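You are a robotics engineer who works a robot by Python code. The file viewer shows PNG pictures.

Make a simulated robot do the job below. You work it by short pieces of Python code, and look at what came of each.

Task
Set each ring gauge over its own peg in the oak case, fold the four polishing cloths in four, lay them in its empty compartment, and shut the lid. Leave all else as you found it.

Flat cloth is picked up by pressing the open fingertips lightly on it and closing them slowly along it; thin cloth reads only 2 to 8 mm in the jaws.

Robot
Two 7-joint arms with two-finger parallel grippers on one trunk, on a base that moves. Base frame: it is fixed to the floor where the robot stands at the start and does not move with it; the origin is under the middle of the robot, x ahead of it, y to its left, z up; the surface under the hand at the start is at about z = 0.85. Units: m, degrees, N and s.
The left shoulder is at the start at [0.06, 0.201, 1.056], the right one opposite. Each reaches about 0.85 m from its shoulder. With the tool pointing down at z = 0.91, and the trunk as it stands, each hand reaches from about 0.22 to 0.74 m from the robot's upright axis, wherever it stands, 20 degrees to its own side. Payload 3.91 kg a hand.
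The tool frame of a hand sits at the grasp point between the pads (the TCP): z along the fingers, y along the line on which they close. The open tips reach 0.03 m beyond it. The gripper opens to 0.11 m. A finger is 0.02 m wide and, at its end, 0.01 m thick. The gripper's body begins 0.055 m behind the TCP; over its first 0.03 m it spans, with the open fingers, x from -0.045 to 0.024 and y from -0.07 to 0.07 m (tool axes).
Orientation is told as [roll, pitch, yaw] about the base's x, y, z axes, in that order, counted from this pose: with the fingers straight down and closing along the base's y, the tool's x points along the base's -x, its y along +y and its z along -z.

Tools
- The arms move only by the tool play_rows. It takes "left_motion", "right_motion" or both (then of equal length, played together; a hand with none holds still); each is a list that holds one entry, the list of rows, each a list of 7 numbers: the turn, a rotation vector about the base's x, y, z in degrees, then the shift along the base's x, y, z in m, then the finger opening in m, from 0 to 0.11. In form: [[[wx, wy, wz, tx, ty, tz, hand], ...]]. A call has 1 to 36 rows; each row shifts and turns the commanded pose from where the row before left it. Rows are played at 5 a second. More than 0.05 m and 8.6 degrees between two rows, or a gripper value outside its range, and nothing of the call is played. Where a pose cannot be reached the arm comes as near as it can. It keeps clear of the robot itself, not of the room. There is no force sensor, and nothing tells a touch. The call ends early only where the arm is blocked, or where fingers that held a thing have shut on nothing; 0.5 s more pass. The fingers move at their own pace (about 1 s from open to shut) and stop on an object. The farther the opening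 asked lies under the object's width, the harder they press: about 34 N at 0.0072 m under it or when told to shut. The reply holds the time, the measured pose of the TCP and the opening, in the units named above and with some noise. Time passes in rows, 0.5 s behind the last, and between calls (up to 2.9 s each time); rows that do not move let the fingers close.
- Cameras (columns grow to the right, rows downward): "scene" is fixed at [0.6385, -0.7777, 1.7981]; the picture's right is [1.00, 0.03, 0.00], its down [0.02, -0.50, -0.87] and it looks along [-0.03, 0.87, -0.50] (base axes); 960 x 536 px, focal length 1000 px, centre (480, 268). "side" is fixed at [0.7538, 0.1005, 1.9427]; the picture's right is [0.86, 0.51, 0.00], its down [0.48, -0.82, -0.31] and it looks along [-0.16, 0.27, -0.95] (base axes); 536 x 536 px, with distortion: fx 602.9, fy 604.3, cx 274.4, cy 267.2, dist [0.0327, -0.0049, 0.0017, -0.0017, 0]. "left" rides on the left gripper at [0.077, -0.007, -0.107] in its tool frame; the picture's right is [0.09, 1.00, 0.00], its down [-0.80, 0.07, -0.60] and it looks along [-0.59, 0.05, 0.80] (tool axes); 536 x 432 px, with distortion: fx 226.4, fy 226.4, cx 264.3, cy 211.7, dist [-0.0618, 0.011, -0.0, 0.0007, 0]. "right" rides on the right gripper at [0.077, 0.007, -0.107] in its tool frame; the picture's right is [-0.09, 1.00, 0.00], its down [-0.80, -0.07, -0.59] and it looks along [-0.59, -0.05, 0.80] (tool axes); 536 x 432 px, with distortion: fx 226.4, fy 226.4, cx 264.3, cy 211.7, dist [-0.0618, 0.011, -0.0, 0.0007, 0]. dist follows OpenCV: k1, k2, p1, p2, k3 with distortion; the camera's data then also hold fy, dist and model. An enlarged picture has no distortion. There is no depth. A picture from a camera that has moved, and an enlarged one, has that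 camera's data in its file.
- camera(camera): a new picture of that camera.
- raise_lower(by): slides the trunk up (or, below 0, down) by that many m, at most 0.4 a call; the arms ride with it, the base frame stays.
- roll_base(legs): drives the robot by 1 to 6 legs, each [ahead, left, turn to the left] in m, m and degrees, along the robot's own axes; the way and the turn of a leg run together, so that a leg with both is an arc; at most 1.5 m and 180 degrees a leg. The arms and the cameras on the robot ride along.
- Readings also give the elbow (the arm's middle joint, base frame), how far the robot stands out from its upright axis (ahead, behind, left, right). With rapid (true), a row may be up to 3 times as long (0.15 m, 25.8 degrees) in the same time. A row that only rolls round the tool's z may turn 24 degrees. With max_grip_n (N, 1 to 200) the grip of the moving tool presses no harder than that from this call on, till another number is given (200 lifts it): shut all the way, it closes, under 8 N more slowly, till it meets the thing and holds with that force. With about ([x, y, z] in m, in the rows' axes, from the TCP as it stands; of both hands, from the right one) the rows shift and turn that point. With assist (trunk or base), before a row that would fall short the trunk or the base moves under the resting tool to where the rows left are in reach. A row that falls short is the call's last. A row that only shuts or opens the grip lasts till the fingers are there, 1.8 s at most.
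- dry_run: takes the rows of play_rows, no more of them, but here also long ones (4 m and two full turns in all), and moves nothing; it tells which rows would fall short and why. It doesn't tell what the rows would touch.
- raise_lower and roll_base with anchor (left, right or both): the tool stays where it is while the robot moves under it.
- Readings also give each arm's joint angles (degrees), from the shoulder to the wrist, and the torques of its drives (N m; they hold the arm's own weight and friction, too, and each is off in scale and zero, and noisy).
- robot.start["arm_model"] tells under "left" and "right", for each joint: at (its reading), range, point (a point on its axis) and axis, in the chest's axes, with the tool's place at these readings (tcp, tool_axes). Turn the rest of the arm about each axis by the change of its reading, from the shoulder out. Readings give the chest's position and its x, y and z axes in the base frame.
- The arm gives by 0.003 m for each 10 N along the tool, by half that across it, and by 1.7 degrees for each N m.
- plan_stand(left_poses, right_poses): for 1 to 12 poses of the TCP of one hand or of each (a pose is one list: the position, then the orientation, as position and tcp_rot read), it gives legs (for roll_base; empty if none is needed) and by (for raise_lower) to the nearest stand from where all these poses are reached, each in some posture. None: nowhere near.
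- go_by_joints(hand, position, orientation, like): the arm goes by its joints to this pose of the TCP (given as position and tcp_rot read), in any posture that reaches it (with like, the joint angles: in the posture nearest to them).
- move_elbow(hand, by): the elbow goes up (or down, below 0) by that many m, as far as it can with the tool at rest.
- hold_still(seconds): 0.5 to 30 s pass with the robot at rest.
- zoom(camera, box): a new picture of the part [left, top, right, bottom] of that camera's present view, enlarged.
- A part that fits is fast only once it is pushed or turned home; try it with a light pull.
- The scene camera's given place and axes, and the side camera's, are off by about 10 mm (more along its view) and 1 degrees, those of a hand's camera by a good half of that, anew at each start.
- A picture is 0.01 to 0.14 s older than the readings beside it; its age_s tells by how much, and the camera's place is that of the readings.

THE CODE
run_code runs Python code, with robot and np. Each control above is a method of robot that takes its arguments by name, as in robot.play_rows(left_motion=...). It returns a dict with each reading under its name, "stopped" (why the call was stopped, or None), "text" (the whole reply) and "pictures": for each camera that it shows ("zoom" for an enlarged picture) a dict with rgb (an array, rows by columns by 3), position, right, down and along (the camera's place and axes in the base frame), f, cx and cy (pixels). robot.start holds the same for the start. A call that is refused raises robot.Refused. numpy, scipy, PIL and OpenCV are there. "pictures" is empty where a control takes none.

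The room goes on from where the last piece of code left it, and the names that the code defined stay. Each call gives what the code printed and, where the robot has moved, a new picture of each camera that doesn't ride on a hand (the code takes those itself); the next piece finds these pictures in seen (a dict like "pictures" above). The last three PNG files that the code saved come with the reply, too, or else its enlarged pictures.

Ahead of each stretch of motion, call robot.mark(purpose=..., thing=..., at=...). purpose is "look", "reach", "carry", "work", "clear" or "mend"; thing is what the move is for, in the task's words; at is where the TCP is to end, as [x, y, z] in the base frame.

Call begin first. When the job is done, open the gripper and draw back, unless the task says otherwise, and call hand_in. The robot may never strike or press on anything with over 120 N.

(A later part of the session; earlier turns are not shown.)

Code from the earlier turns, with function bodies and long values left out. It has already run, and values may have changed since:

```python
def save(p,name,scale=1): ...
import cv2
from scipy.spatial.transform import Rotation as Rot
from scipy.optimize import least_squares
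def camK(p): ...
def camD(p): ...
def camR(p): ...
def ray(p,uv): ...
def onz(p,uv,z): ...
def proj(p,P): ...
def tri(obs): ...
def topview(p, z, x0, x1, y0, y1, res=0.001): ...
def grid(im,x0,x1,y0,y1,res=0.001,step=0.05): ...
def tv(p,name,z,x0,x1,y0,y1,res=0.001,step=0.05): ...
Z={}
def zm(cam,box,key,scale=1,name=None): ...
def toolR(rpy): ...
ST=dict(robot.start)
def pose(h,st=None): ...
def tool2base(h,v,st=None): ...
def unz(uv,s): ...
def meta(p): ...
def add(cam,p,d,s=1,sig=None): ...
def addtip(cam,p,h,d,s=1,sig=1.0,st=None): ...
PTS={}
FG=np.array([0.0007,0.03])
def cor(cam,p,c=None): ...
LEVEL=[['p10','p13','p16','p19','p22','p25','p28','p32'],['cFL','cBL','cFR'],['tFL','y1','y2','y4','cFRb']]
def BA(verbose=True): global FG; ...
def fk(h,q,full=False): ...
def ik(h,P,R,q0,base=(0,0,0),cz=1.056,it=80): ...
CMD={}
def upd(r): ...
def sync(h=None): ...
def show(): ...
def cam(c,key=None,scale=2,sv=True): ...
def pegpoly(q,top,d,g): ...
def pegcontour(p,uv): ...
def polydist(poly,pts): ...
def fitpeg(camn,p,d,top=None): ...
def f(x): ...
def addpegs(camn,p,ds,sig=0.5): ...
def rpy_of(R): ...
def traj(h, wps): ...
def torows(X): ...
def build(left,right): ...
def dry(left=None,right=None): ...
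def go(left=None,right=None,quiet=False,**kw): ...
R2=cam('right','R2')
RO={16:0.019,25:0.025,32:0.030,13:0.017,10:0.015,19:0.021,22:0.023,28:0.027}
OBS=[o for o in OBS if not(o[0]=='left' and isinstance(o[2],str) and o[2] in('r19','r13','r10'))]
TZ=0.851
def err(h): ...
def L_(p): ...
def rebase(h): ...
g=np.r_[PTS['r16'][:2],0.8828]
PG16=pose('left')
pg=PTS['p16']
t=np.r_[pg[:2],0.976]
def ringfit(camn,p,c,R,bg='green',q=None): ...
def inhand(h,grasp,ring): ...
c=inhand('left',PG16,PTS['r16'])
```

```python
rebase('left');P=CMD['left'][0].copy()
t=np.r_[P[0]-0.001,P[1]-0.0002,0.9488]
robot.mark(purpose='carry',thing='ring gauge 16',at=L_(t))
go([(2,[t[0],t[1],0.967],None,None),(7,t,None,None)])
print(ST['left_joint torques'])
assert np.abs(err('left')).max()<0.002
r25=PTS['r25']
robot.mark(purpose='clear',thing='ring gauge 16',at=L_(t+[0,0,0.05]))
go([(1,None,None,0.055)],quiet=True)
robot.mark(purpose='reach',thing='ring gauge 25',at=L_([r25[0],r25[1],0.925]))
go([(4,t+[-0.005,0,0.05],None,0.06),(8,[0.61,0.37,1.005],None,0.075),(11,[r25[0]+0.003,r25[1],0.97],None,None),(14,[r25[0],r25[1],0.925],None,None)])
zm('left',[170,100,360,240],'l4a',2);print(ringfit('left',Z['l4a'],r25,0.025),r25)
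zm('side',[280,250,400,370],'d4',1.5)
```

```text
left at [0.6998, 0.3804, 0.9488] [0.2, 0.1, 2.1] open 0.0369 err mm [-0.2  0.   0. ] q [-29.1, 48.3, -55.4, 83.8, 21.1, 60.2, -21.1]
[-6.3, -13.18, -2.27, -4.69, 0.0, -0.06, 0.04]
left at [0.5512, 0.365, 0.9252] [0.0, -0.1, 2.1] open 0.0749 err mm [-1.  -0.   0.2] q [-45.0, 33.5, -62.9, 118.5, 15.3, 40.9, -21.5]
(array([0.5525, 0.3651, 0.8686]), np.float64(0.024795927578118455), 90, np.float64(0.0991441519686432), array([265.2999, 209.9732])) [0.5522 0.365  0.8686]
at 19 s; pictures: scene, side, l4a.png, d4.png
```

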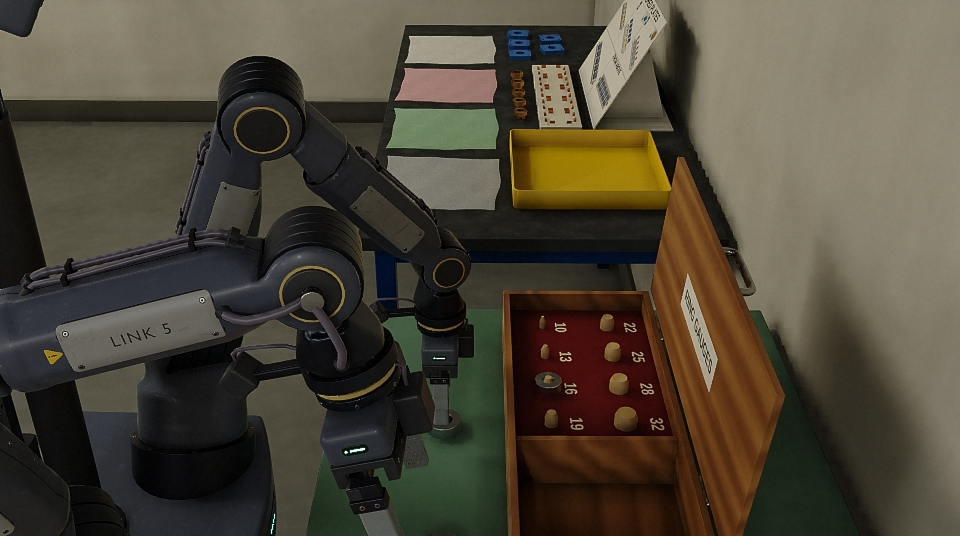

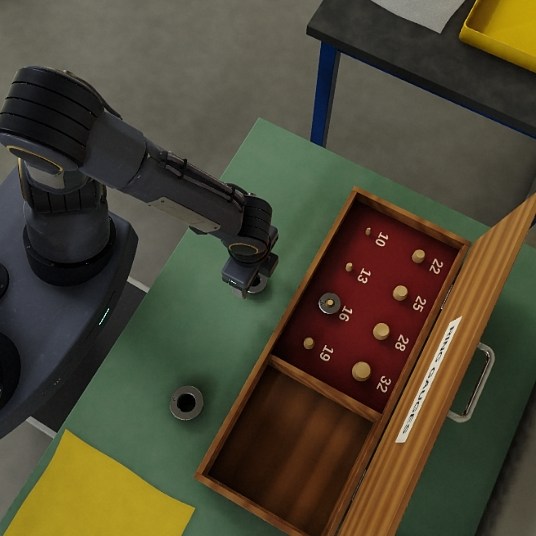

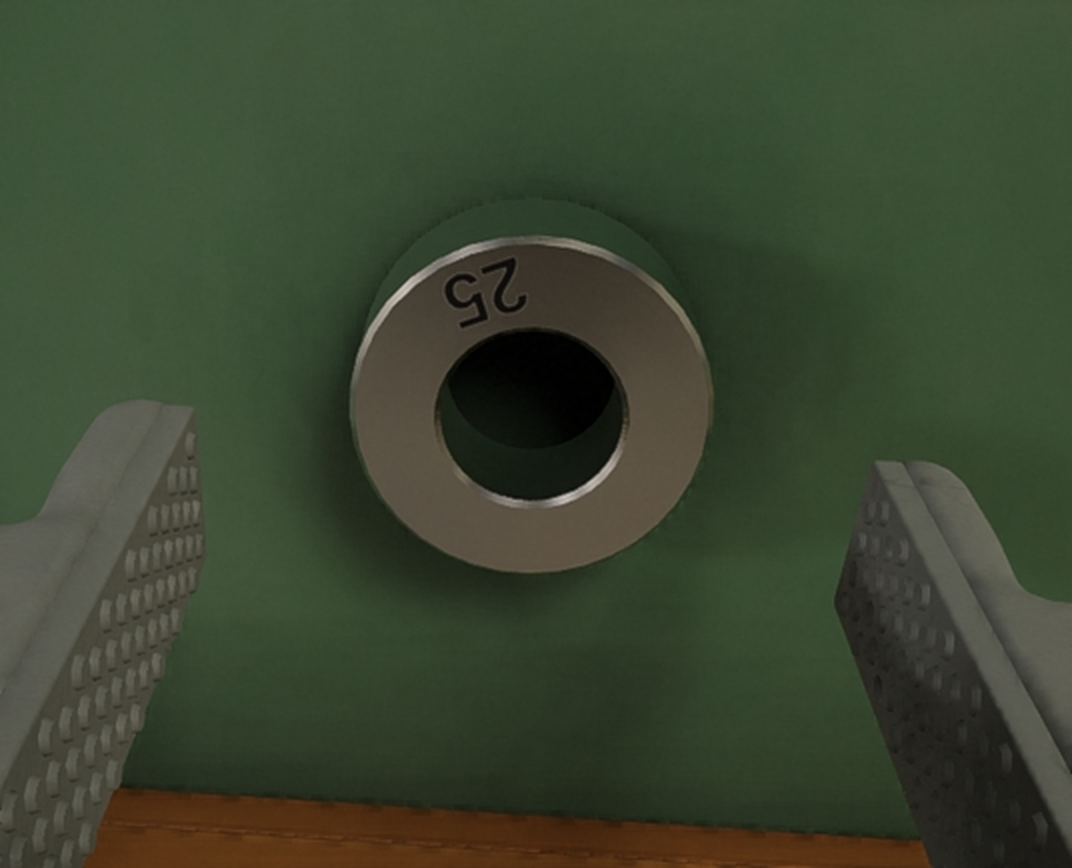

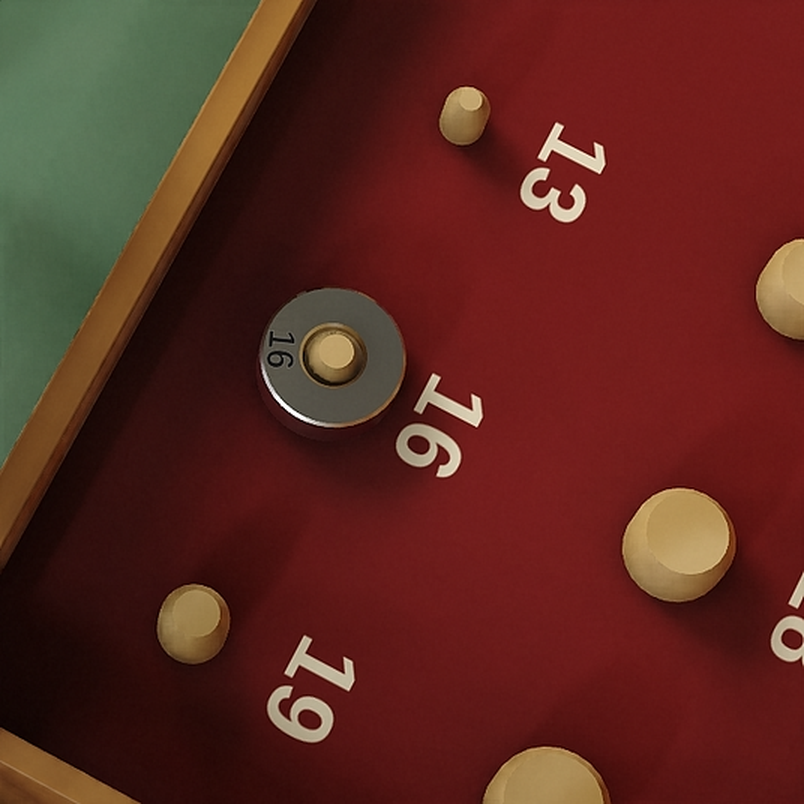

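```python
def pick(h,d,c,zg=0.8832,op=None,off=(0,0)):
    rebase(h);g=np.r_[c[0]+off[0],c[1]+off[1],zg]
    robot.mark(purpose='reach',thing='ring gauge %d'%d,at=L_(g))
    go(**{h:[(5,g,None,op),(6,None,None,0.0)]},max_grip_n=25)
    G=pose(h);rebase(h);return g,G
c25=ringfit('left',Z['l4a'],r25,0.025)[0]
g,G25=pick('left',25,c25,op=0.064)
assert 0.045<ST['left_opening']<0.052
t=np.r_[PTS['p25'][:2]-[0.001,0],0.977]
robot.mark(purpose='carry',thing='ring gauge 25',at=L_(t))
w=[(4,g+[0.002,0.002,0.07],None,None),(8,[0.63,0.40,1.015],None,None),(14,t+[-0.006,-0.002,0.025],None,None),(17,t,None,None)]
go(w)
def check(h,d,G,c0,R,nb,box=[130,110,480,270]):
    zm(h,[170,120,360,260],'chk_a',2);zm(h,box,'chk_b',2)
    c=inhand(h,G,c0);o=ringfit(h,Z['chk_a'],c,R,'red');print('pred',c,'fit',o[:4])
    ds=[]
    for k in nb:
        f=fitpeg(h,Z['chk_b'],k)
        if f is None: continue
        e=onz(cor(h,Z['chk_b']),f[0],PTS['p%d'%k][2])-PTS['p%d'%k];print(k,f[1:],1000*e)
        if f[2]<0.7 and abs(f[1][2])<0.8: ds.append(e)
    e=np.mean(ds,0) if ds else np.zeros(3)
    dv=(PTS['p%d'%d]+e-o[0])[:2];print('shift mm',1000*dv);return dv,o[0]
dv,cc=check('left',25,G25,c25,0.025,[22,28,10,13,19,32],[100,20,500,270])
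```

```text
left at [0.5538, 0.3655, 0.8833] [0.1, 0.1, 2.1] open 0.0486 err mm [1.3 0.4 0.1] q [-36.3, 38.2, -55.2, 119.2, 19.6, 33.9, -24.9]
left at [0.796, 0.4607, 0.9767] [0.1, 0.1, 2.1] open 0.0486 err mm [-0.5 -0.3 -0.3] q [-8.4, 58.6, -52.2, 46.3, 24.2, 80.1, -22.6]
pred [0.7947 0.4603 0.962 ] fit (array([0.7958, 0.4606, 0.962 ]), np.float64(0.024889027716828858), 31, np.float64(0.037432599802097316))
22 (array([ 0.9824, -0.9386,  0.2156]), np.float64(0.6557135605275111)) [-0.6571  0.3154  0.    ]
28 (array([ 0.3966, -0.757 , -0.109 ]), np.float64(0.589683973489499)) [-0.4802  0.2882  0.    ]
10 (array([ 0.806 , -1.4411,  0.0526]), np.float64(0.7543187695118718)) [-0.3968  0.0585  0.    ]
13 (array([0.2726, 0.6187, 0.7303]), np.float64(4.517776710868614)) [0.1372 0.1224 0.    ]
shift mm [1.1012 0.7311]
at 25 s; pictures: scene, side, chk_a.png, chk_b.png
```

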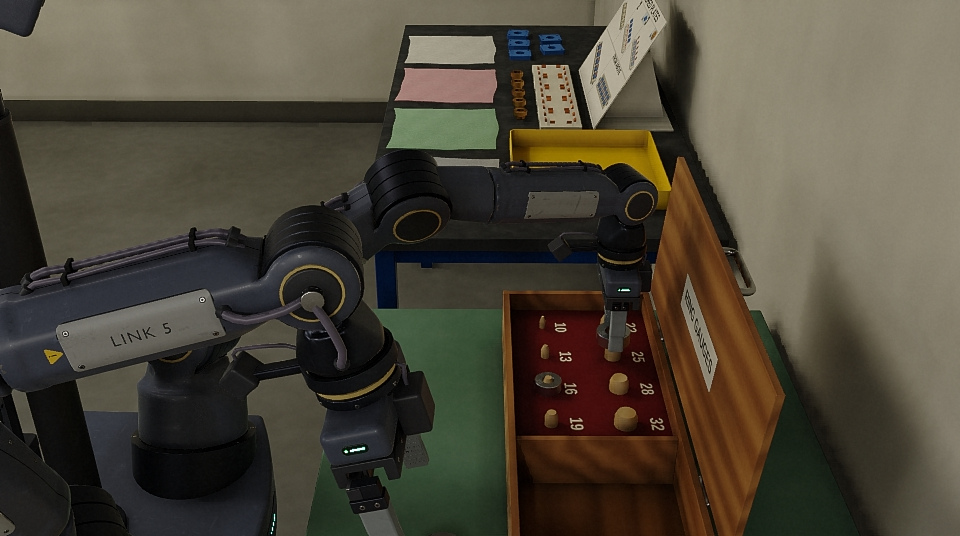

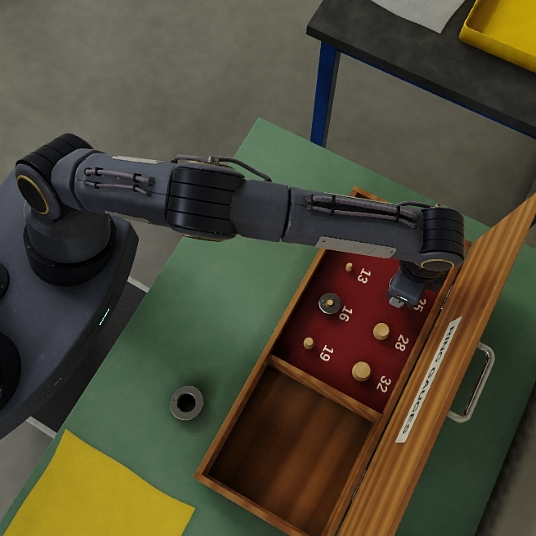

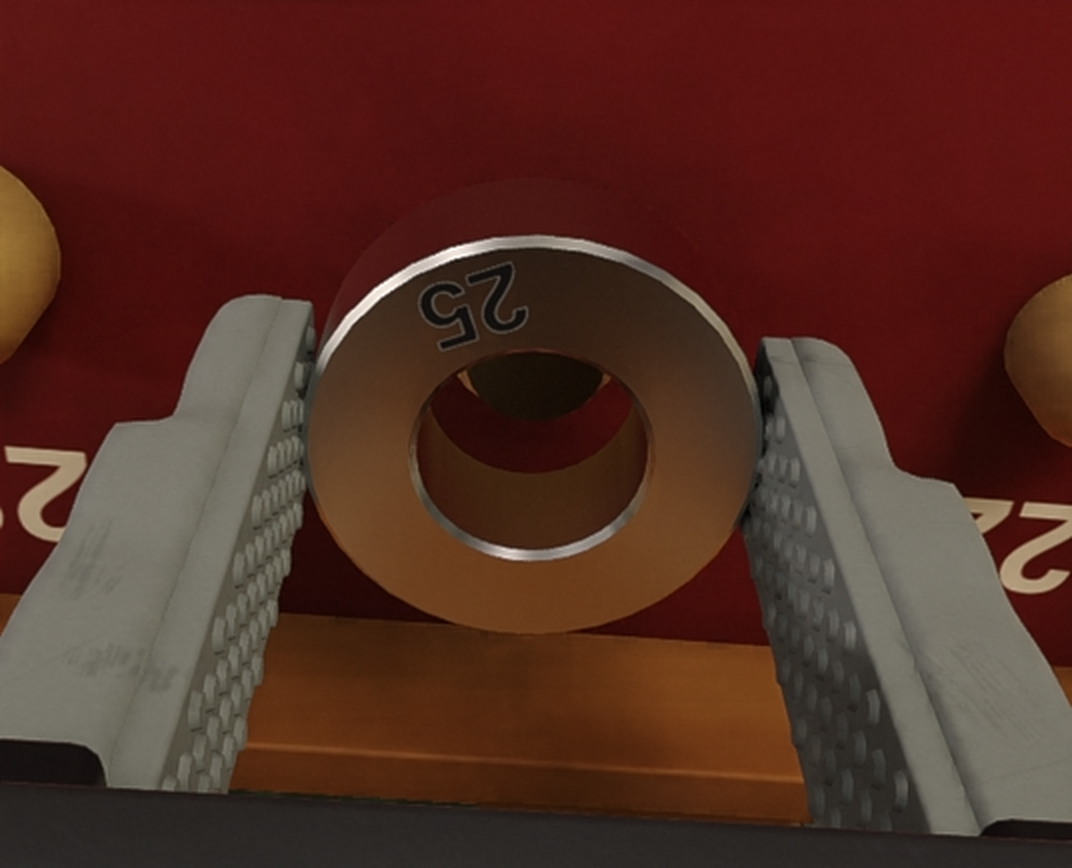

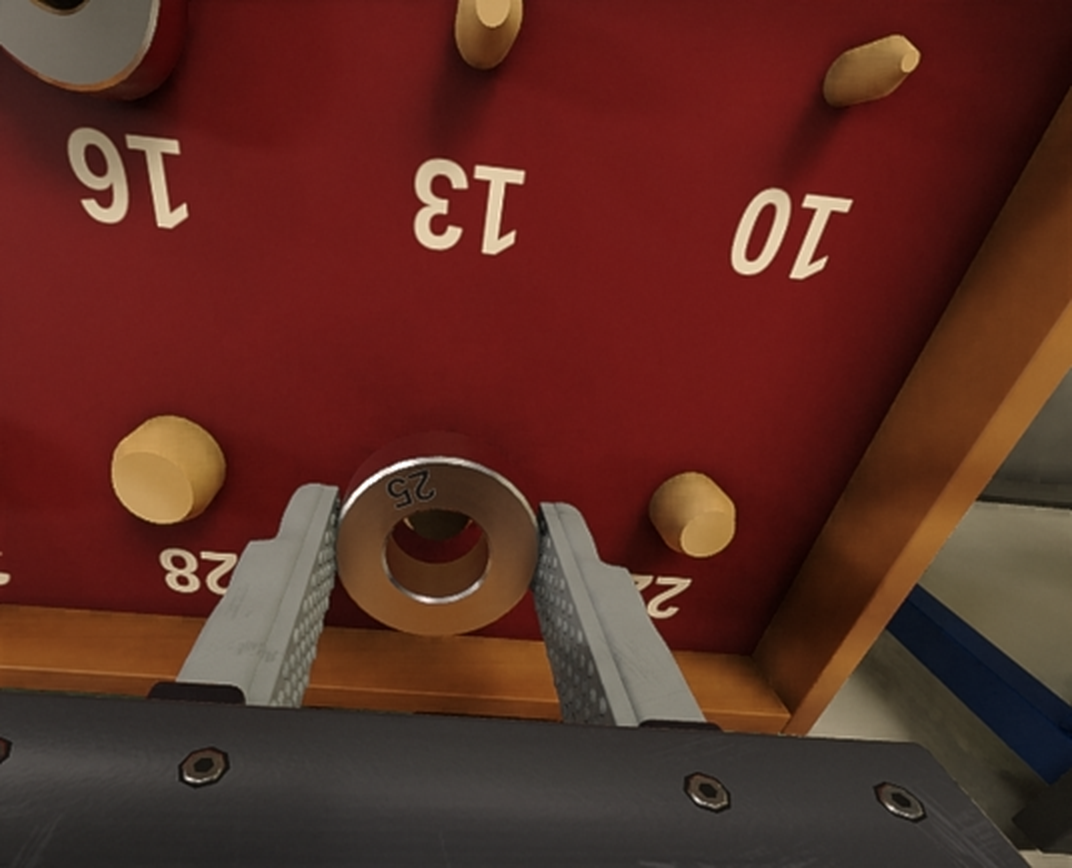

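```python
def setdown(h,d,dv,zf,opn):
    rebase(h);P=CMD[h][0].copy();t=np.r_[P[:2]+dv,zf]
    robot.mark(purpose='carry',thing='ring gauge %d'%d,at=L_(t))
    go(**{h:[(2,[t[0],t[1],zf+0.0195],None,None),(7,t,None,None)]})
    print(ST[h+'_joint torques'])
    assert np.abs(err(h)).max()<0.0025
    robot.mark(purpose='clear',thing='ring gauge %d'%d,at=L_(t+[0,0,0.05]))
    go(**{h:[(1,None,None,opn)]},quiet=True)
    return t
t=setdown('left',25,dv+[0.0003,-0.0001],0.9488,0.064)
r32=PTS['r32']
robot.mark(purpose='reach',thing='ring gauge 32',at=L_([r32[0],r32[1],0.925]))
go([(4,t+[-0.008,-0.005,0.055],None,0.068),(11,[0.64,0.24,1.015],None,0.085),(16,[r32[0]+0.003,r32[1]+0.005,0.98],None,None),(19,[r32[0],r32[1],0.925],None,None)])
zm('left',[170,100,360,240],'l4a',2);print(ringfit('left',Z['l4a'],r32,0.03),r32)
zm('side',[310,240,430,360],'d4',1.5)
```

```text
left at [0.7974, 0.4614, 0.9494] [0.1, 0.0, 2.1] open 0.0486 err mm [-0.   0.1  0.6] q [-7.6, 60.3, -51.2, 48.0, 24.5, 76.7, -23.0]
[-7.13, -18.4, -2.21, -5.29, 0.06, -0.03, -0.02]
left at [0.566, 0.1141, 0.9256] [0.0, 0.2, 2.1] open 0.0859 err mm [-0.2 -0.7  0.6] q [-68.6, 53.3, -51.7, 105.0, 28.5, 50.0, 8.7]
(array([0.5674, 0.1149, 0.8687]), np.float64(0.02966403034734097), 90, np.float64(0.10820618612511143), array([267.3628, 210.6802])) [0.5662 0.1148 0.8687]
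at 32 s; pictures: scene, side, l4a.png, d4.png
```

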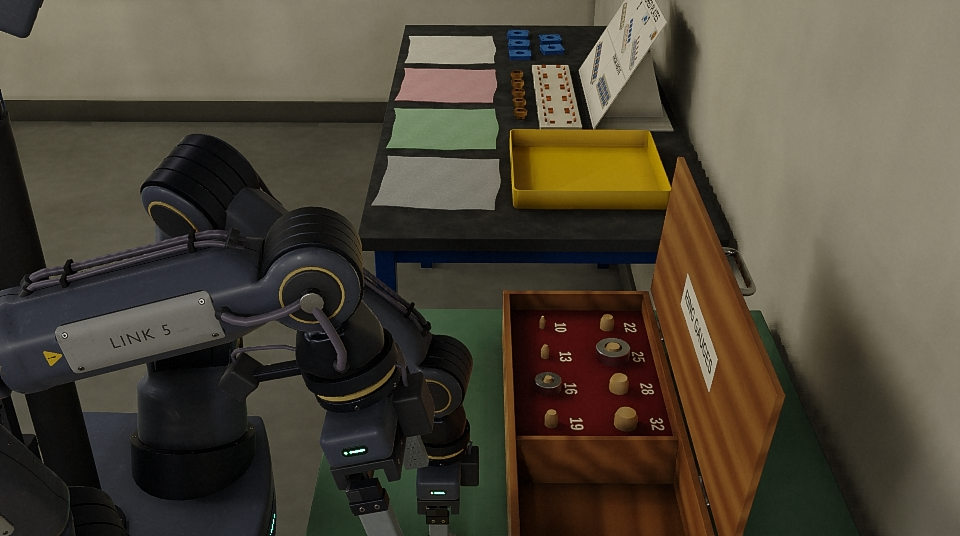

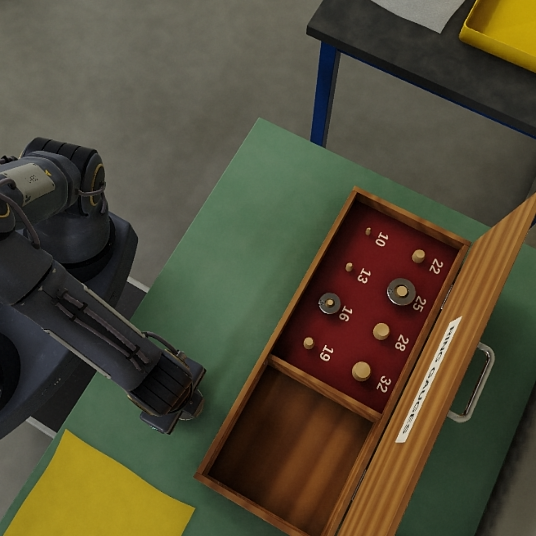

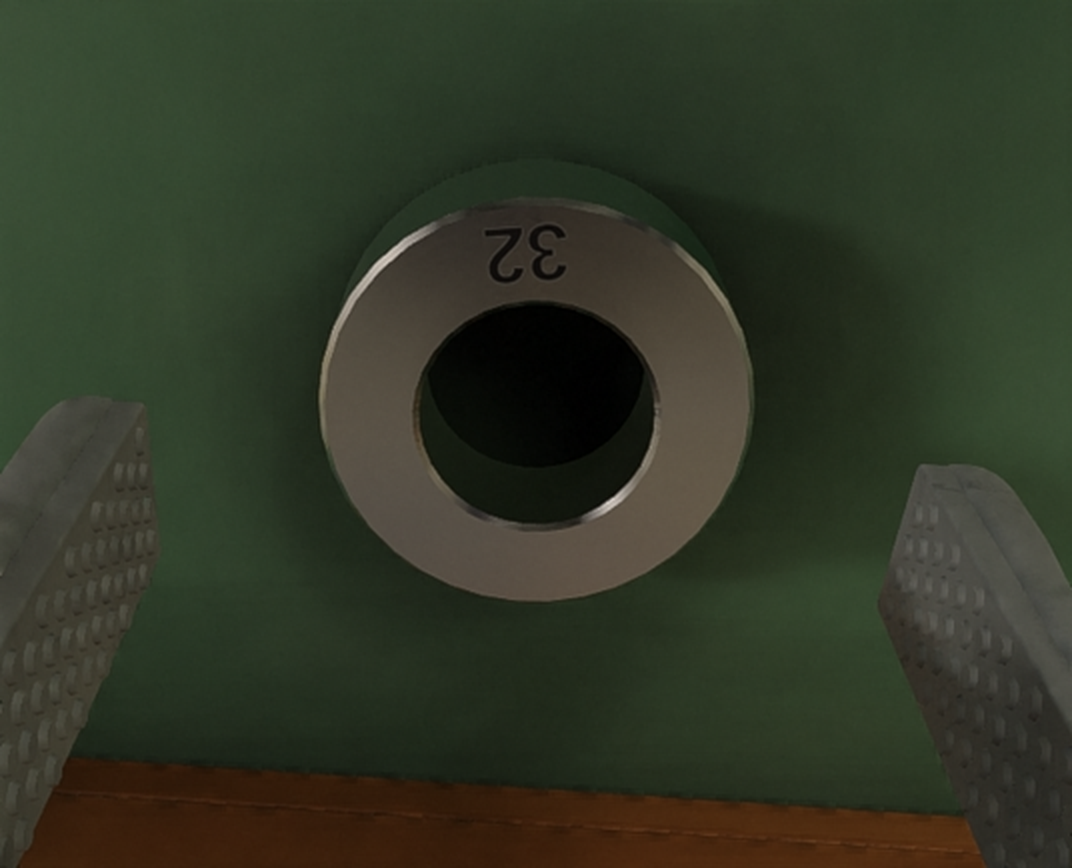

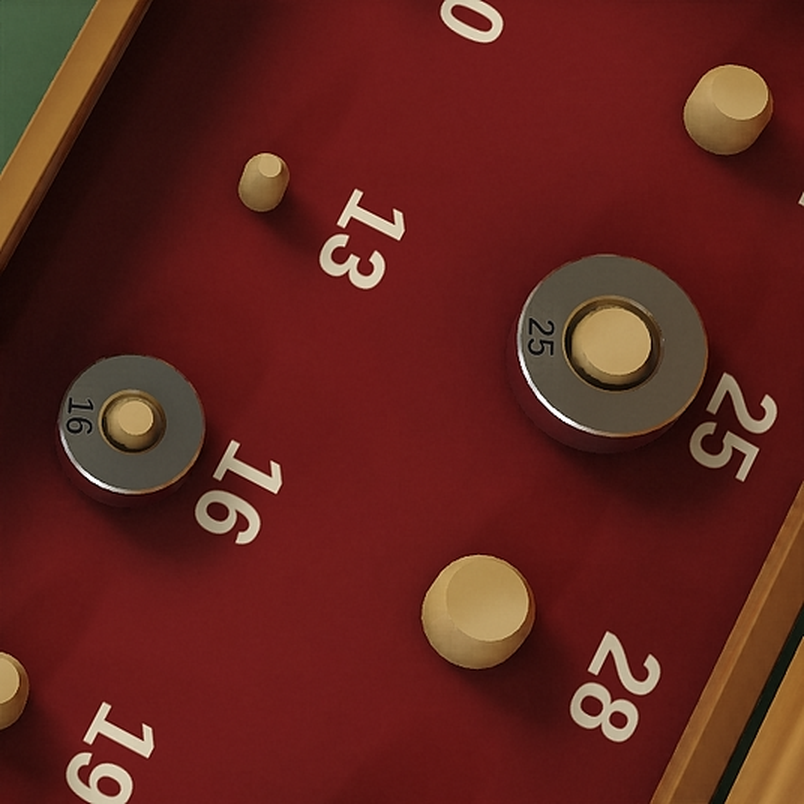

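```python
c32=ringfit('left',Z['l4a'],r32,0.03)[0]
g,G32=pick('left',32,c32,op=0.074,off=(-0.0008,0))
assert 0.055<ST['left_opening']<0.062
t=np.r_[PTS['p32'][:2],0.977]
robot.mark(purpose='carry',thing='ring gauge 32',at=L_(t))
go([(4,g+[0.0,0.004,0.075],None,None),(8,[0.64,0.18,1.015],None,None),(14,t+[-0.006,-0.005,0.025],None,None),(17,t,None,None)])
dv,cc=check('left',32,G32,c32,0.0297,[28,19],[100,0,500,270])
```

```text
left at [0.5666, 0.115, 0.8835] [0.0, -0.2, 2.1] open 0.0574 err mm [0.  0.1 0.3] q [-65.1, 57.6, -48.0, 106.5, 32.3, 43.4, 5.8]
left at [0.8028, 0.3057, 0.976] [0.1, -0.2, 2.1] open 0.0578 err mm [ 0.6  0.6 -1. ] q [-24.7, 61.9, -52.3, 51.9, 24.9, 77.6, -8.6]
pred [0.8036 0.3056 0.9612] fit (array([0.8043, 0.3057, 0.9612]), np.float64(0.02980824583387709), 65, np.float64(0.048716176125920135))
28 (array([ 0.26  , -0.6578,  0.0153]), np.float64(0.422776175158721)) [-0.4251 -0.0252  0.    ]
shift mm [-2.6141 -0.5924]
at 39 s; pictures: scene, side, chk_a.png, chk_b.png
```

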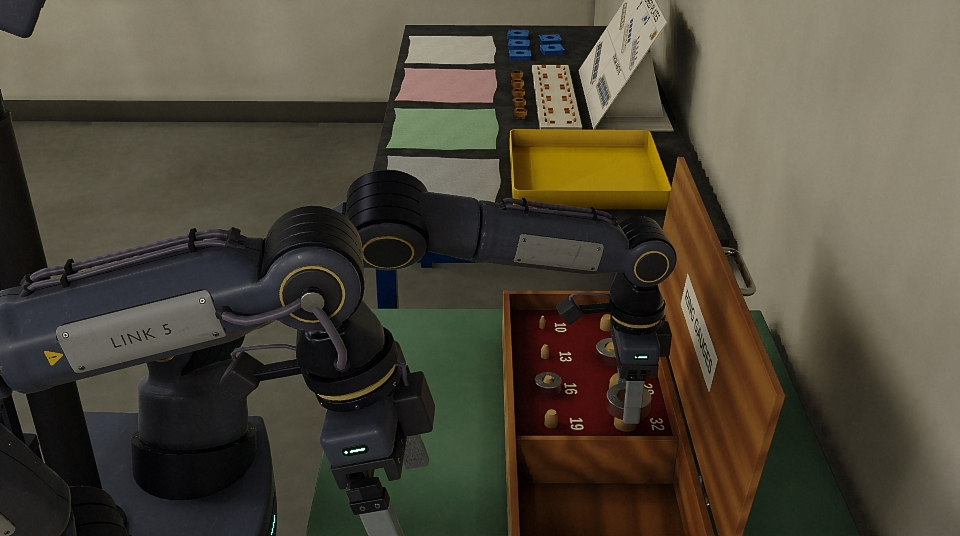

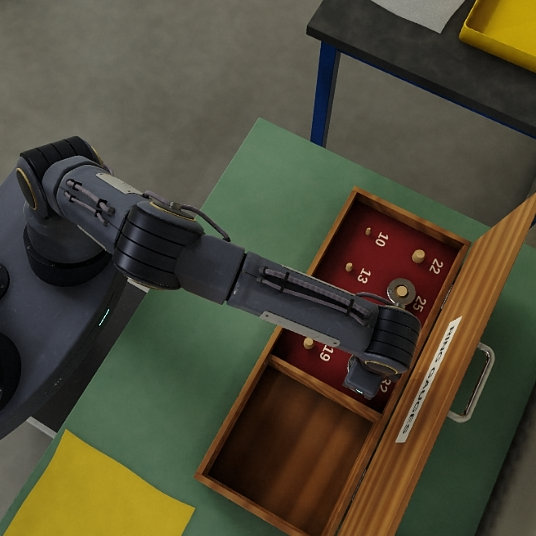

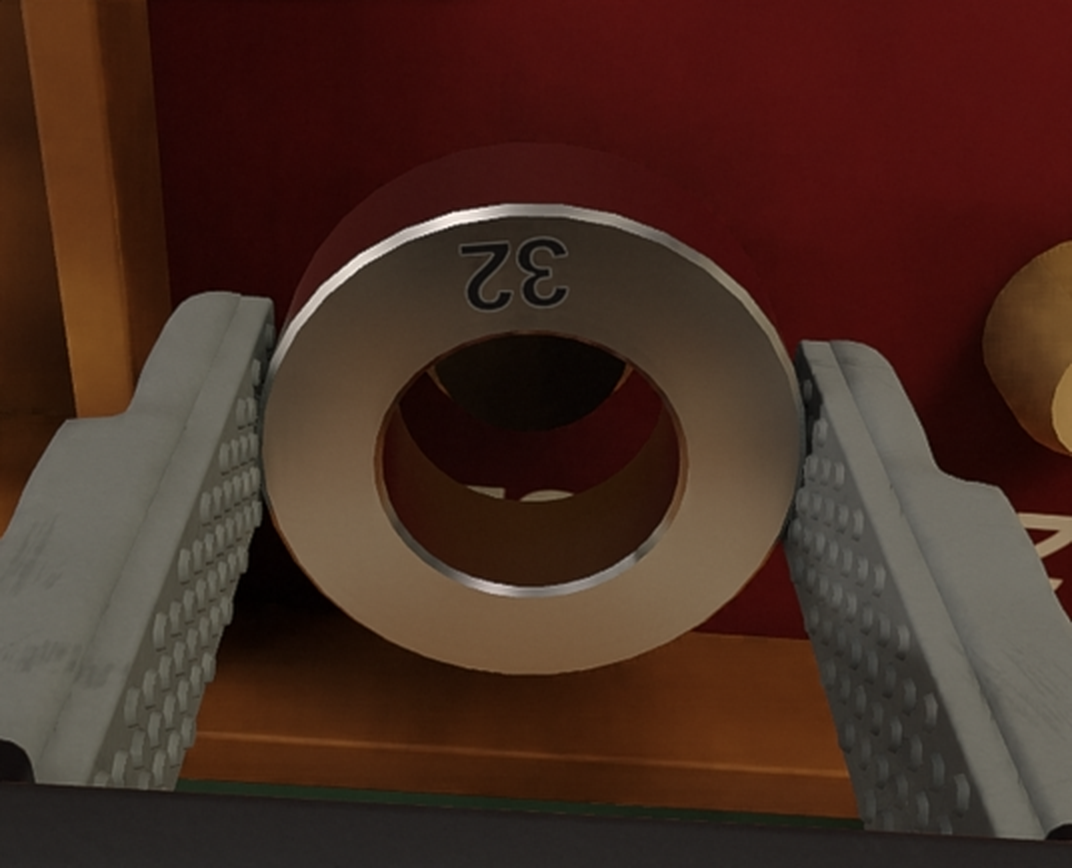

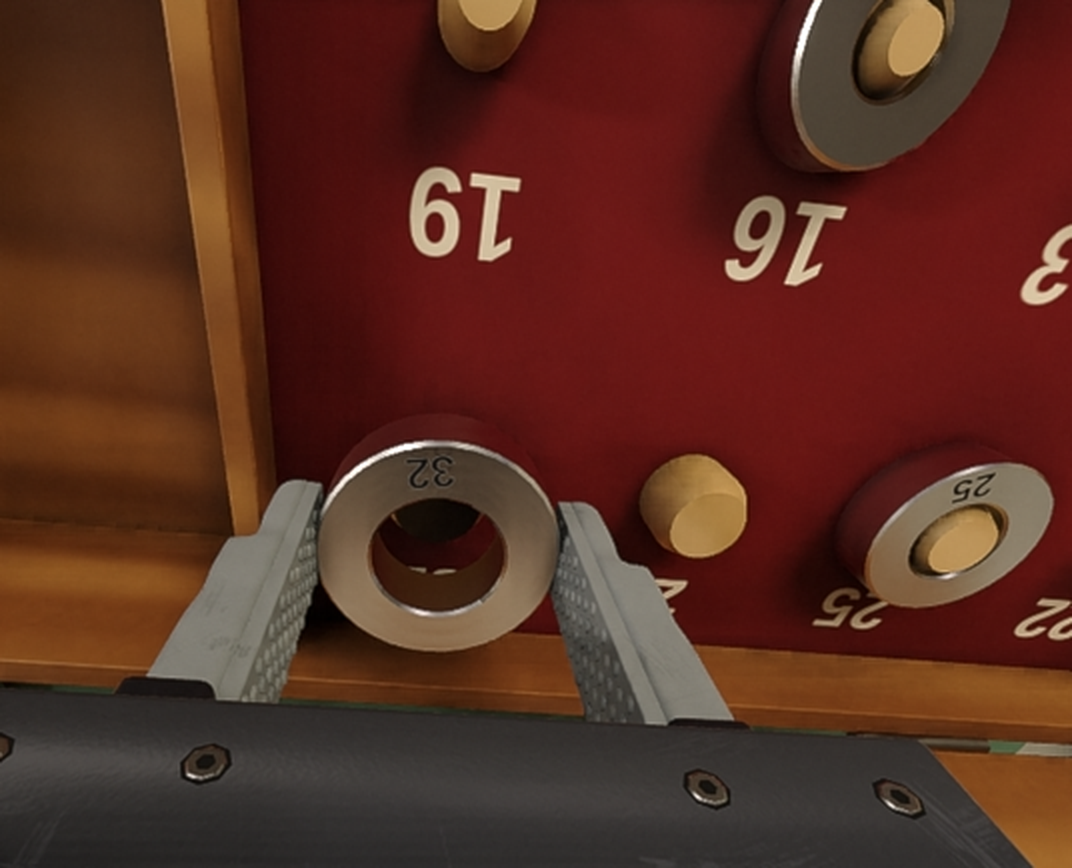

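```python
Sc=cor('scene',seen['scene']);Dc=cor('side',seen['side'])
print('LED',tri([(Sc,(273,524)),(Dc,(104,317))]))
print('chest corner',tri([(Sc,(262,418)),(Dc,(131,222))]))
print('lid top left',tri([(Sc,(682,157)),(Dc,(535,194))]))
zm('scene',[640,140,800,420],'s_lid',1.5);zm('side',[0,150,200,450],'d_chest',1.5);zm('side',[380,180,536,450],'d_lid',1.5)
print('heap',tri([(cor('left',Z['l1a']),unz((587,437),2)),(cor('right',Z['r2a']),unz((497,457),2))]),tri([(cor('left',Z['l1a']),unz((700,208),2)),(cor('right',Z['r2a']),unz((594,200),2))]),tri([(cor('left',Z['l1a']),unz((477,143),2)),(cor('right',Z['r2a']),unz((411,168),2))]),tri([(cor('left',Z['l1a']),unz((356,300),2)),(cor('right',Z['r2a']),unz((252,354),2))]))
```

```text
LED (array([0.3474, 0.1681, 0.8518]), [[-0.1, -0.0], [0.1, 0.0]])
chest corner (array([0.2965, 0.3425, 0.8818]), [[-1.1, -0.4], [0.7, 0.6]])
lid top left (array([0.8865, 0.5868, 1.1832]), [[-1.9, -0.1], [1.7, 1.1]])
heap (array([ 0.833 , -0.1285,  0.8984]), [[-0.1, 0.3], [0.0, -0.4]]) (array([ 0.7599, -0.0903,  0.853 ]), [[0.0, -0.3], [-0.0, 0.3]]) (array([ 0.7379, -0.1534,  0.8579]), [[0.0, -0.2], [0.0, 0.2]]) (array([ 0.7999, -0.2154,  0.8687]), [[0.0, -0.0], [0.0, 0.0]])
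at 39 s; pictures: s_lid.png, d_chest.png, d_lid.png
```

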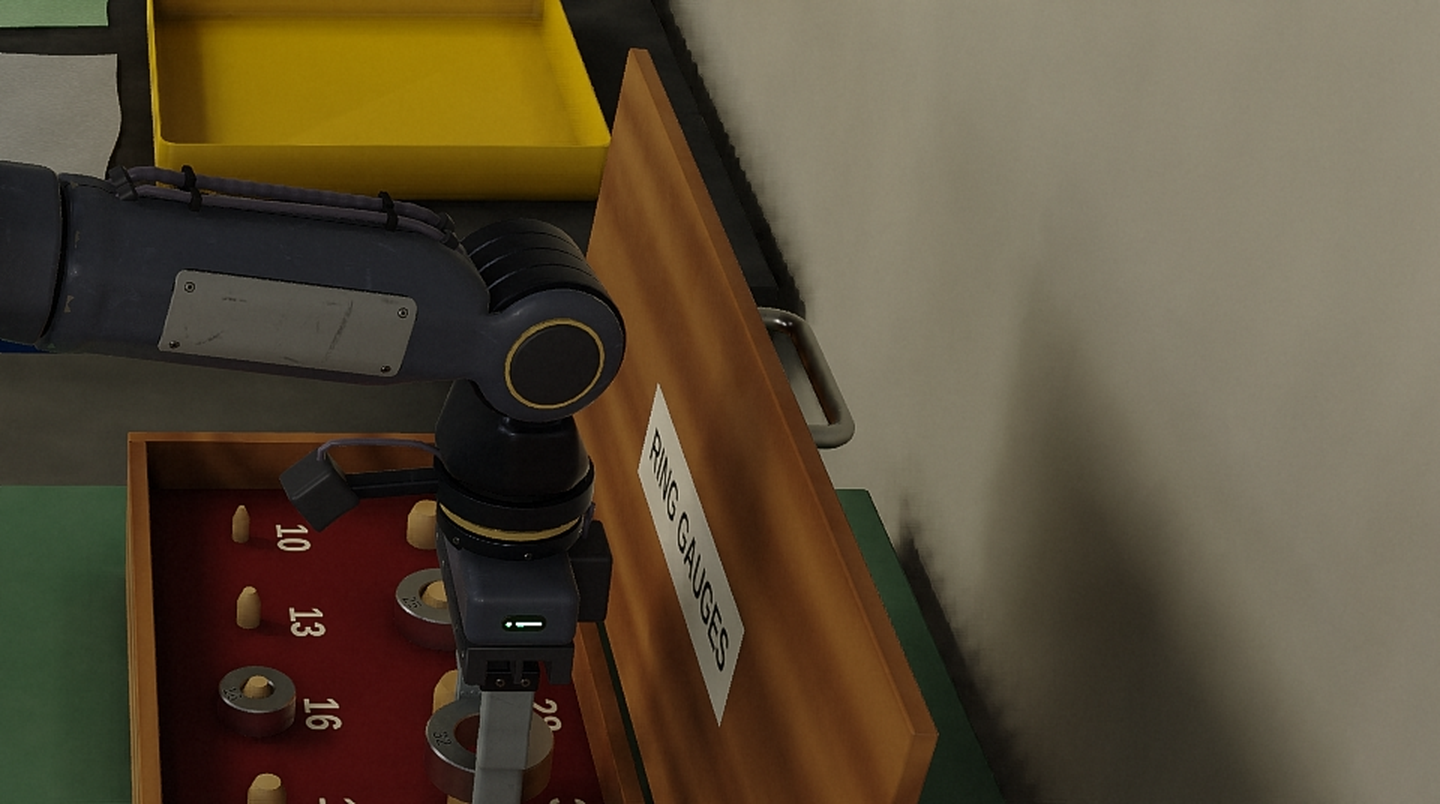

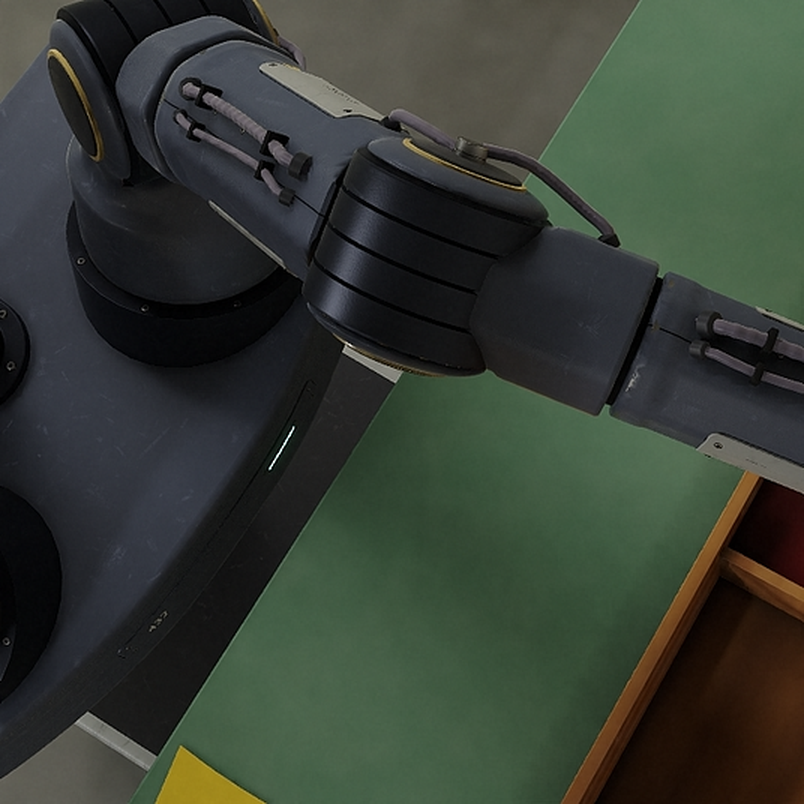

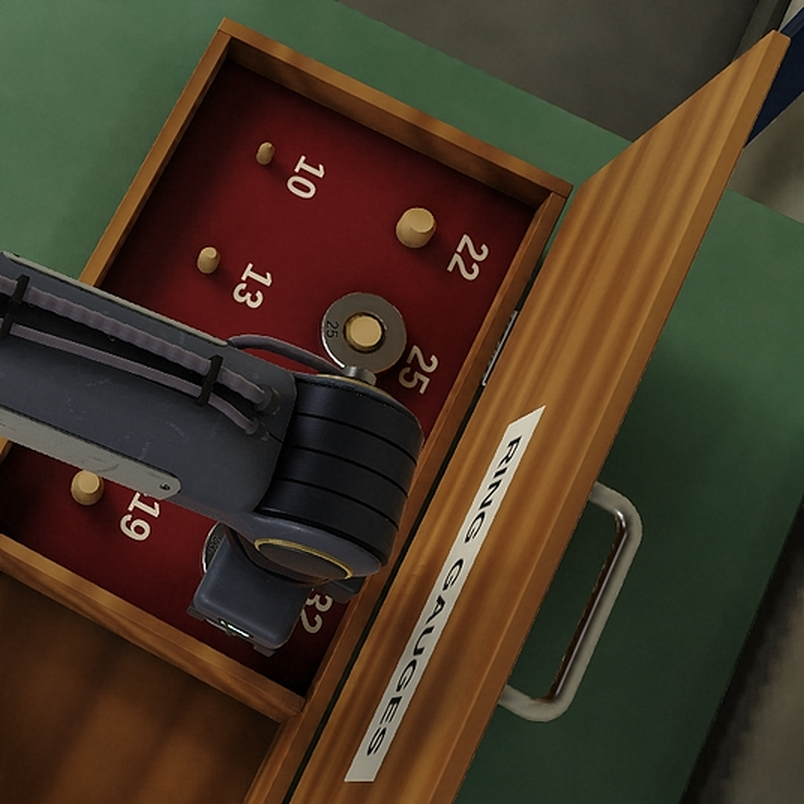

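```python
ANG=np.degrees(np.arctan2(PTS['cFR'][0]-PTS['cFL'][0],PTS['cFL'][1]-PTS['cFR'][1]));print(ANG)
RC=Rot.from_euler('z',ANG,degrees=True).as_matrix();C0=np.r_[PTS['cFR'][:2],0]
def tocase(P): return (np.array(P)-C0)@RC
def fromcase(p): return RC@np.array(p)+C0
Sl=cor('scene',Z['s_lid']);Dl=cor('side',Z['d_lid'])
for n,a,b in[('lid in',(629,48),(776,29)),('lid out',(648,49),(790,38))]:
    X=tri([(Sl,unz(a,1.5)),(Dl,unz(b,1.5))]);print(n,X,tocase(X[0]))
print('cBL',tocase(PTS['cBL']),'cFL',tocase(PTS['cFL']),'r22',tocase(PTS['r22']))
def boxpts(lo,hi,s=0.008):
    g=[np.linspace(a,b,max(2,int((b-a)/s)+2)) for a,b in zip(lo,hi)]
    P=np.stack(np.meshgrid(*g,indexing='ij'),-1).reshape(-1,3)
    return P[((P==np.array(lo))|(P==np.array(hi))).any(1)]
def cylpts(r,z0,z1):
    th=np.linspace(0,2*np.pi,24,endpoint=False)
    return np.concatenate([np.c_[r*np.cos(th),r*np.sin(th),np.full(24,z)] for z in np.linspace(z0,z1,8)])
def hand_pts(op,h='left'):
    o=op/2;cy=-0.007 if h=='left' else 0.007
    d={'fing':np.concatenate([boxpts([-.01,o,0.008],[.01,o+.011,.0286]),boxpts([-.01,-o-.011,0.008],[.01,-o,.0286]),boxpts([-.011,o,-.055],[.011,o+.016,.008]),boxpts([-.011,-o-.016,-.055],[.011,-o,.008])]),
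     'body':np.concatenate([boxpts([-.024,-max(.057,o+.015),-.11],[.024,max(.057,o+.015),-.055]),boxpts([-.046,-.022,-.115],[-.024,.022,-.07])]),
     'wrist':np.concatenate([cylpts(.042,-.17,-.11),cylpts(.055,-.24,-.17)]),
     'cam':boxpts([.055,cy-.022,-.138],[.107,cy+.022,-.093])}
    return d
def dbox(P,lo,hi):
    q=np.maximum(np.array(lo)-P,P-np.array(hi));return np.linalg.norm(np.maximum(q,0),axis=1)+np.minimum(q.max(1),0)
LIDA=np.radians(5.0);HINGE=np.array([0.233,0,0.947])
def dcase(P):
    c=tocase(P);d=dbox(c,[0,0,0.85],[0.229,0.569,0.945])
    l=(c-HINGE)@Rot.from_euler('y',LIDA).as_matrix()
    return np.minimum(d,dbox(l,[-0.002,0,0],[0.014,0.569,0.236]))
def tiltpose(c,th,ps,flip=False,clear=0.002,ahead=0.003):
    # fingers lean forward by th along heading ps; lowest pad corner 'clear' above the bench, ring axis 'ahead' of it
    R=toolR([0,-th,ps]) if not flip else toolR([0,th,ps-180])
    s=-1 if flip else 1;dr=np.array([np.cos(np.radians(ps)),np.sin(np.radians(ps)),0])
    low=np.r_[c[:2],TZ+clear]-ahead*dr
    return low-R@np.array([0.01*s,0,0.0286]),R
hp=hand_pts(0.062)
for flip in(False,True):
  for th in(30,35,40,45,50,55,60):
    out=[]
    for ps in(45,50,55,60,65,70,75):
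        P,R=tiltpose(PTS['r22'],th,ps,flip);A={k:P+v@R.T for k,v in hp.items()}
        W=P-0.205*R[:,2]
        out.append('%d: c%3.0f Wx%.3f y%.2f'%(ps,1000*min(dcase(v).min() for v in A.values()),W[0],W[1]))
    print(flip,th,'tab %.0f'%(1000*(min(A[k][:,2].min() for k in('body','cam','wrist'))-TZ)),' | '.join(out))
```

```text
1.6310436537677486
lid in (array([0.8866, 0.6007, 1.1775]), [[1.7, 0.0], [-1.6, -1.0]]) [0.2523 0.5689 1.1775]
lid out (array([0.895 , 0.5994, 1.1777]), [[0.3, 0.0], [-0.3, -0.2]]) [0.2607 0.5674 1.1777]
cBL [0.2285 0.5685 0.9456] cFL [0.     0.5685 0.9457] r22 [0.3322 0.0294 0.8687]
False 30 tab 59 45: c -8 Wx0.903 y-0.01 | 50: c -8 Wx0.910 y-0.02 | 55: c -5 Wx0.918 y-0.03 | 60: c -1 Wx0.926 y-0.03 | 65: c  4 Wx0.935 y-0.04 | 70: c  9 Wx0.944 y-0.04 | 75: c 13 Wx0.953 y-0.04
False 35 tab 46 45: c -8 Wx0.891 y-0.03 | 50: c -7 Wx0.899 y-0.03 | 55: c -6 Wx0.908 y-0.04 | 60: c -1 Wx0.917 y-0.05 | 65: c  4 Wx0.927 y-0.05 | 70: c  9 Wx0.938 y-0.06 | 75: c 13 Wx0.948 y-0.06
False 40 tab 33 45: c -8 Wx0.879 y-0.04 | 50: c -7 Wx0.888 y-0.05 | 55: c -6 Wx0.898 y-0.06 | 60: c -1 Wx0.909 y-0.06 | 65: c  4 Wx0.920 y-0.07 | 70: c 10 Wx0.932 y-0.07 | 75: c 15 Wx0.944 y-0.08
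False 45 tab 19 45: c -8 Wx0.868 y-0.05 | 50: c -8 Wx0.878 y-0.06 | 55: c -5 Wx0.889 y-0.07 | 60: c  0 Wx0.901 y-0.08 | 65: c  5 Wx0.914 y-0.08 | 70: c 11 Wx0.927 y-0.09 | 75: c 16 Wx0.940 y-0.09
False 50 tab 6 45: c -7 Wx0.858 y-0.06 | 50: c -8 Wx0.869 y-0.07 | 55: c -3 Wx0.881 y-0.08 | 60: c -0 Wx0.894 y-0.09 | 65: c  6 Wx0.908 y-0.10 | 70: c 12 Wx0.922 y-0.10 | 75: c 17 Wx0.936 y-0.11
False 55 tab -8 45: c -5 Wx0.848 y-0.07 | 50: c -2 Wx0.861 y-0.08 | 55: c -0 Wx0.874 y-0.09 | 60: c  4 Wx0.887 y-0.10 | 65: c 10 Wx0.902 y-0.11 | 70: c 15 Wx0.917 y-0.11 | 75: c 21 Wx0.933 y-0.12
False 60 tab -21 45: c -5 Wx0.840 y-0.08 | 50: c  1 Wx0.853 y-0.09 | 55: c  8 Wx0.867 y-0.10 | 60: c 13 Wx0.882 y-0.11 | 65: c 17 Wx0.897 y-0.12 | 70: c 22 Wx0.913 y-0.12 | 75: c 27 Wx0.930 y-0.13
True 30 tab 67 45: c -8 Wx0.903 y-0.01 | 50: c -8 Wx0.910 y-0.02 | 55: c -5 Wx0.918 y-0.03 | 60: c -1 Wx0.926 y-0.03 | 65: c  4 Wx0.935 y-0.04 | 70: c  9 Wx0.944 y-0.04 | 75: c 13 Wx0.953 y-0.04
True 35 tab 62 45: c -8 Wx0.891 y-0.03 | 50: c -7 Wx0.899 y-0.03 | 55: c -6 Wx0.908 y-0.04 | 60: c -1 Wx0.917 y-0.05 | 65: c  4 Wx0.927 y-0.05 | 70: c  9 Wx0.938 y-0.06 | 75: c 13 Wx0.948 y-0.06
True 40 tab 54 45: c -8 Wx0.879 y-0.04 | 50: c -7 Wx0.888 y-0.05 | 55: c -6 Wx0.898 y-0.06 | 60: c -1 Wx0.909 y-0.06 | 65: c  4 Wx0.920 y-0.07 | 70: c 10 Wx0.932 y-0.07 | 75: c 15 Wx0.944 y-0.08
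True 45 tab 46 45: c -8 Wx0.868 y-0.05 | 50: c -8 Wx0.878 y-0.06 | 55: c -5 Wx0.889 y-0.07 | 60: c  0 Wx0.901 y-0.08 | 65: c  5 Wx0.914 y-0.08 | 70: c 11 Wx0.927 y-0.09 | 75: c 16 Wx0.940 y-0.09
True 50 tab 38 45: c -7 Wx0.858 y-0.06 | 50: c -8 Wx0.869 y-0.07 | 55: c -3 Wx0.881 y-0.08 | 60: c -0 Wx0.894 y-0.09 | 65: c  6 Wx0.908 y-0.10 | 70: c 12 Wx0.922 y-0.10 | 75: c 17 Wx0.936 y-0.11
True 55 tab 29 45: c -5 Wx0.848 y-0.07 | 50: c -2 Wx0.861 y-0.08 | 55: c -0 Wx0.874 y-0.09 | 60: c  4 Wx0.887 y-0.10 | 65: c 10 Wx0.902 y-0.11 | 70: c 15 Wx0.917 y-0.11 | 75: c 21 Wx0.933 y-0.12
True 60 tab 20 45: c -5 Wx0.840 y-0.08 | 50: c  1 Wx0.853 y-0.09 | 55: c  8 Wx0.867 y-0.10 | 60: c 13 Wx0.882 y-0.11 | 65: c 17 Wx0.897 y-0.12 | 70: c 22 Wx0.913 y-0.12 | 75: c 27 Wx0.930 y-0.13
at 39 s; pictures: none, as the robot has not moved
```

```python
t=setdown('left',32,dv+[0.0003,0.0001],0.9488,0.069)
robot.mark(purpose='clear',thing='ring gauge 32',at=[0.66,0.33,1.07])
go([(4,t+[-0.008,0.0,0.055],None,None),(11,[0.66,0.33,1.07],[0,-22,10],0.06)])
zm('side',[0,150,200,450],'d_chest',1.5);zm('scene',[100,380,380,536],'s_chest',1.2)
```

```text
left at [0.801, 0.3054, 0.9493] [0.2, -0.4, 2.1] open 0.0578 err mm [0.5 0.2 0.5] q [-24.6, 63.0, -51.4, 55.0, 25.1, 73.3, -9.2]
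[-7.44, -17.86, -2.43, -4.86, 0.03, 0.9, -0.01]
left at [0.6593, 0.33, 1.0702] [0.1, -21.9, 9.8] open 0.0597 err mm [-0.7  0.   0.2] q [-65.9, 31.6, -76.5, 102.3, 12.7, 45.2, -2.7]
at 44 s; pictures: scene, side, d_chest.png, s_chest.png
```

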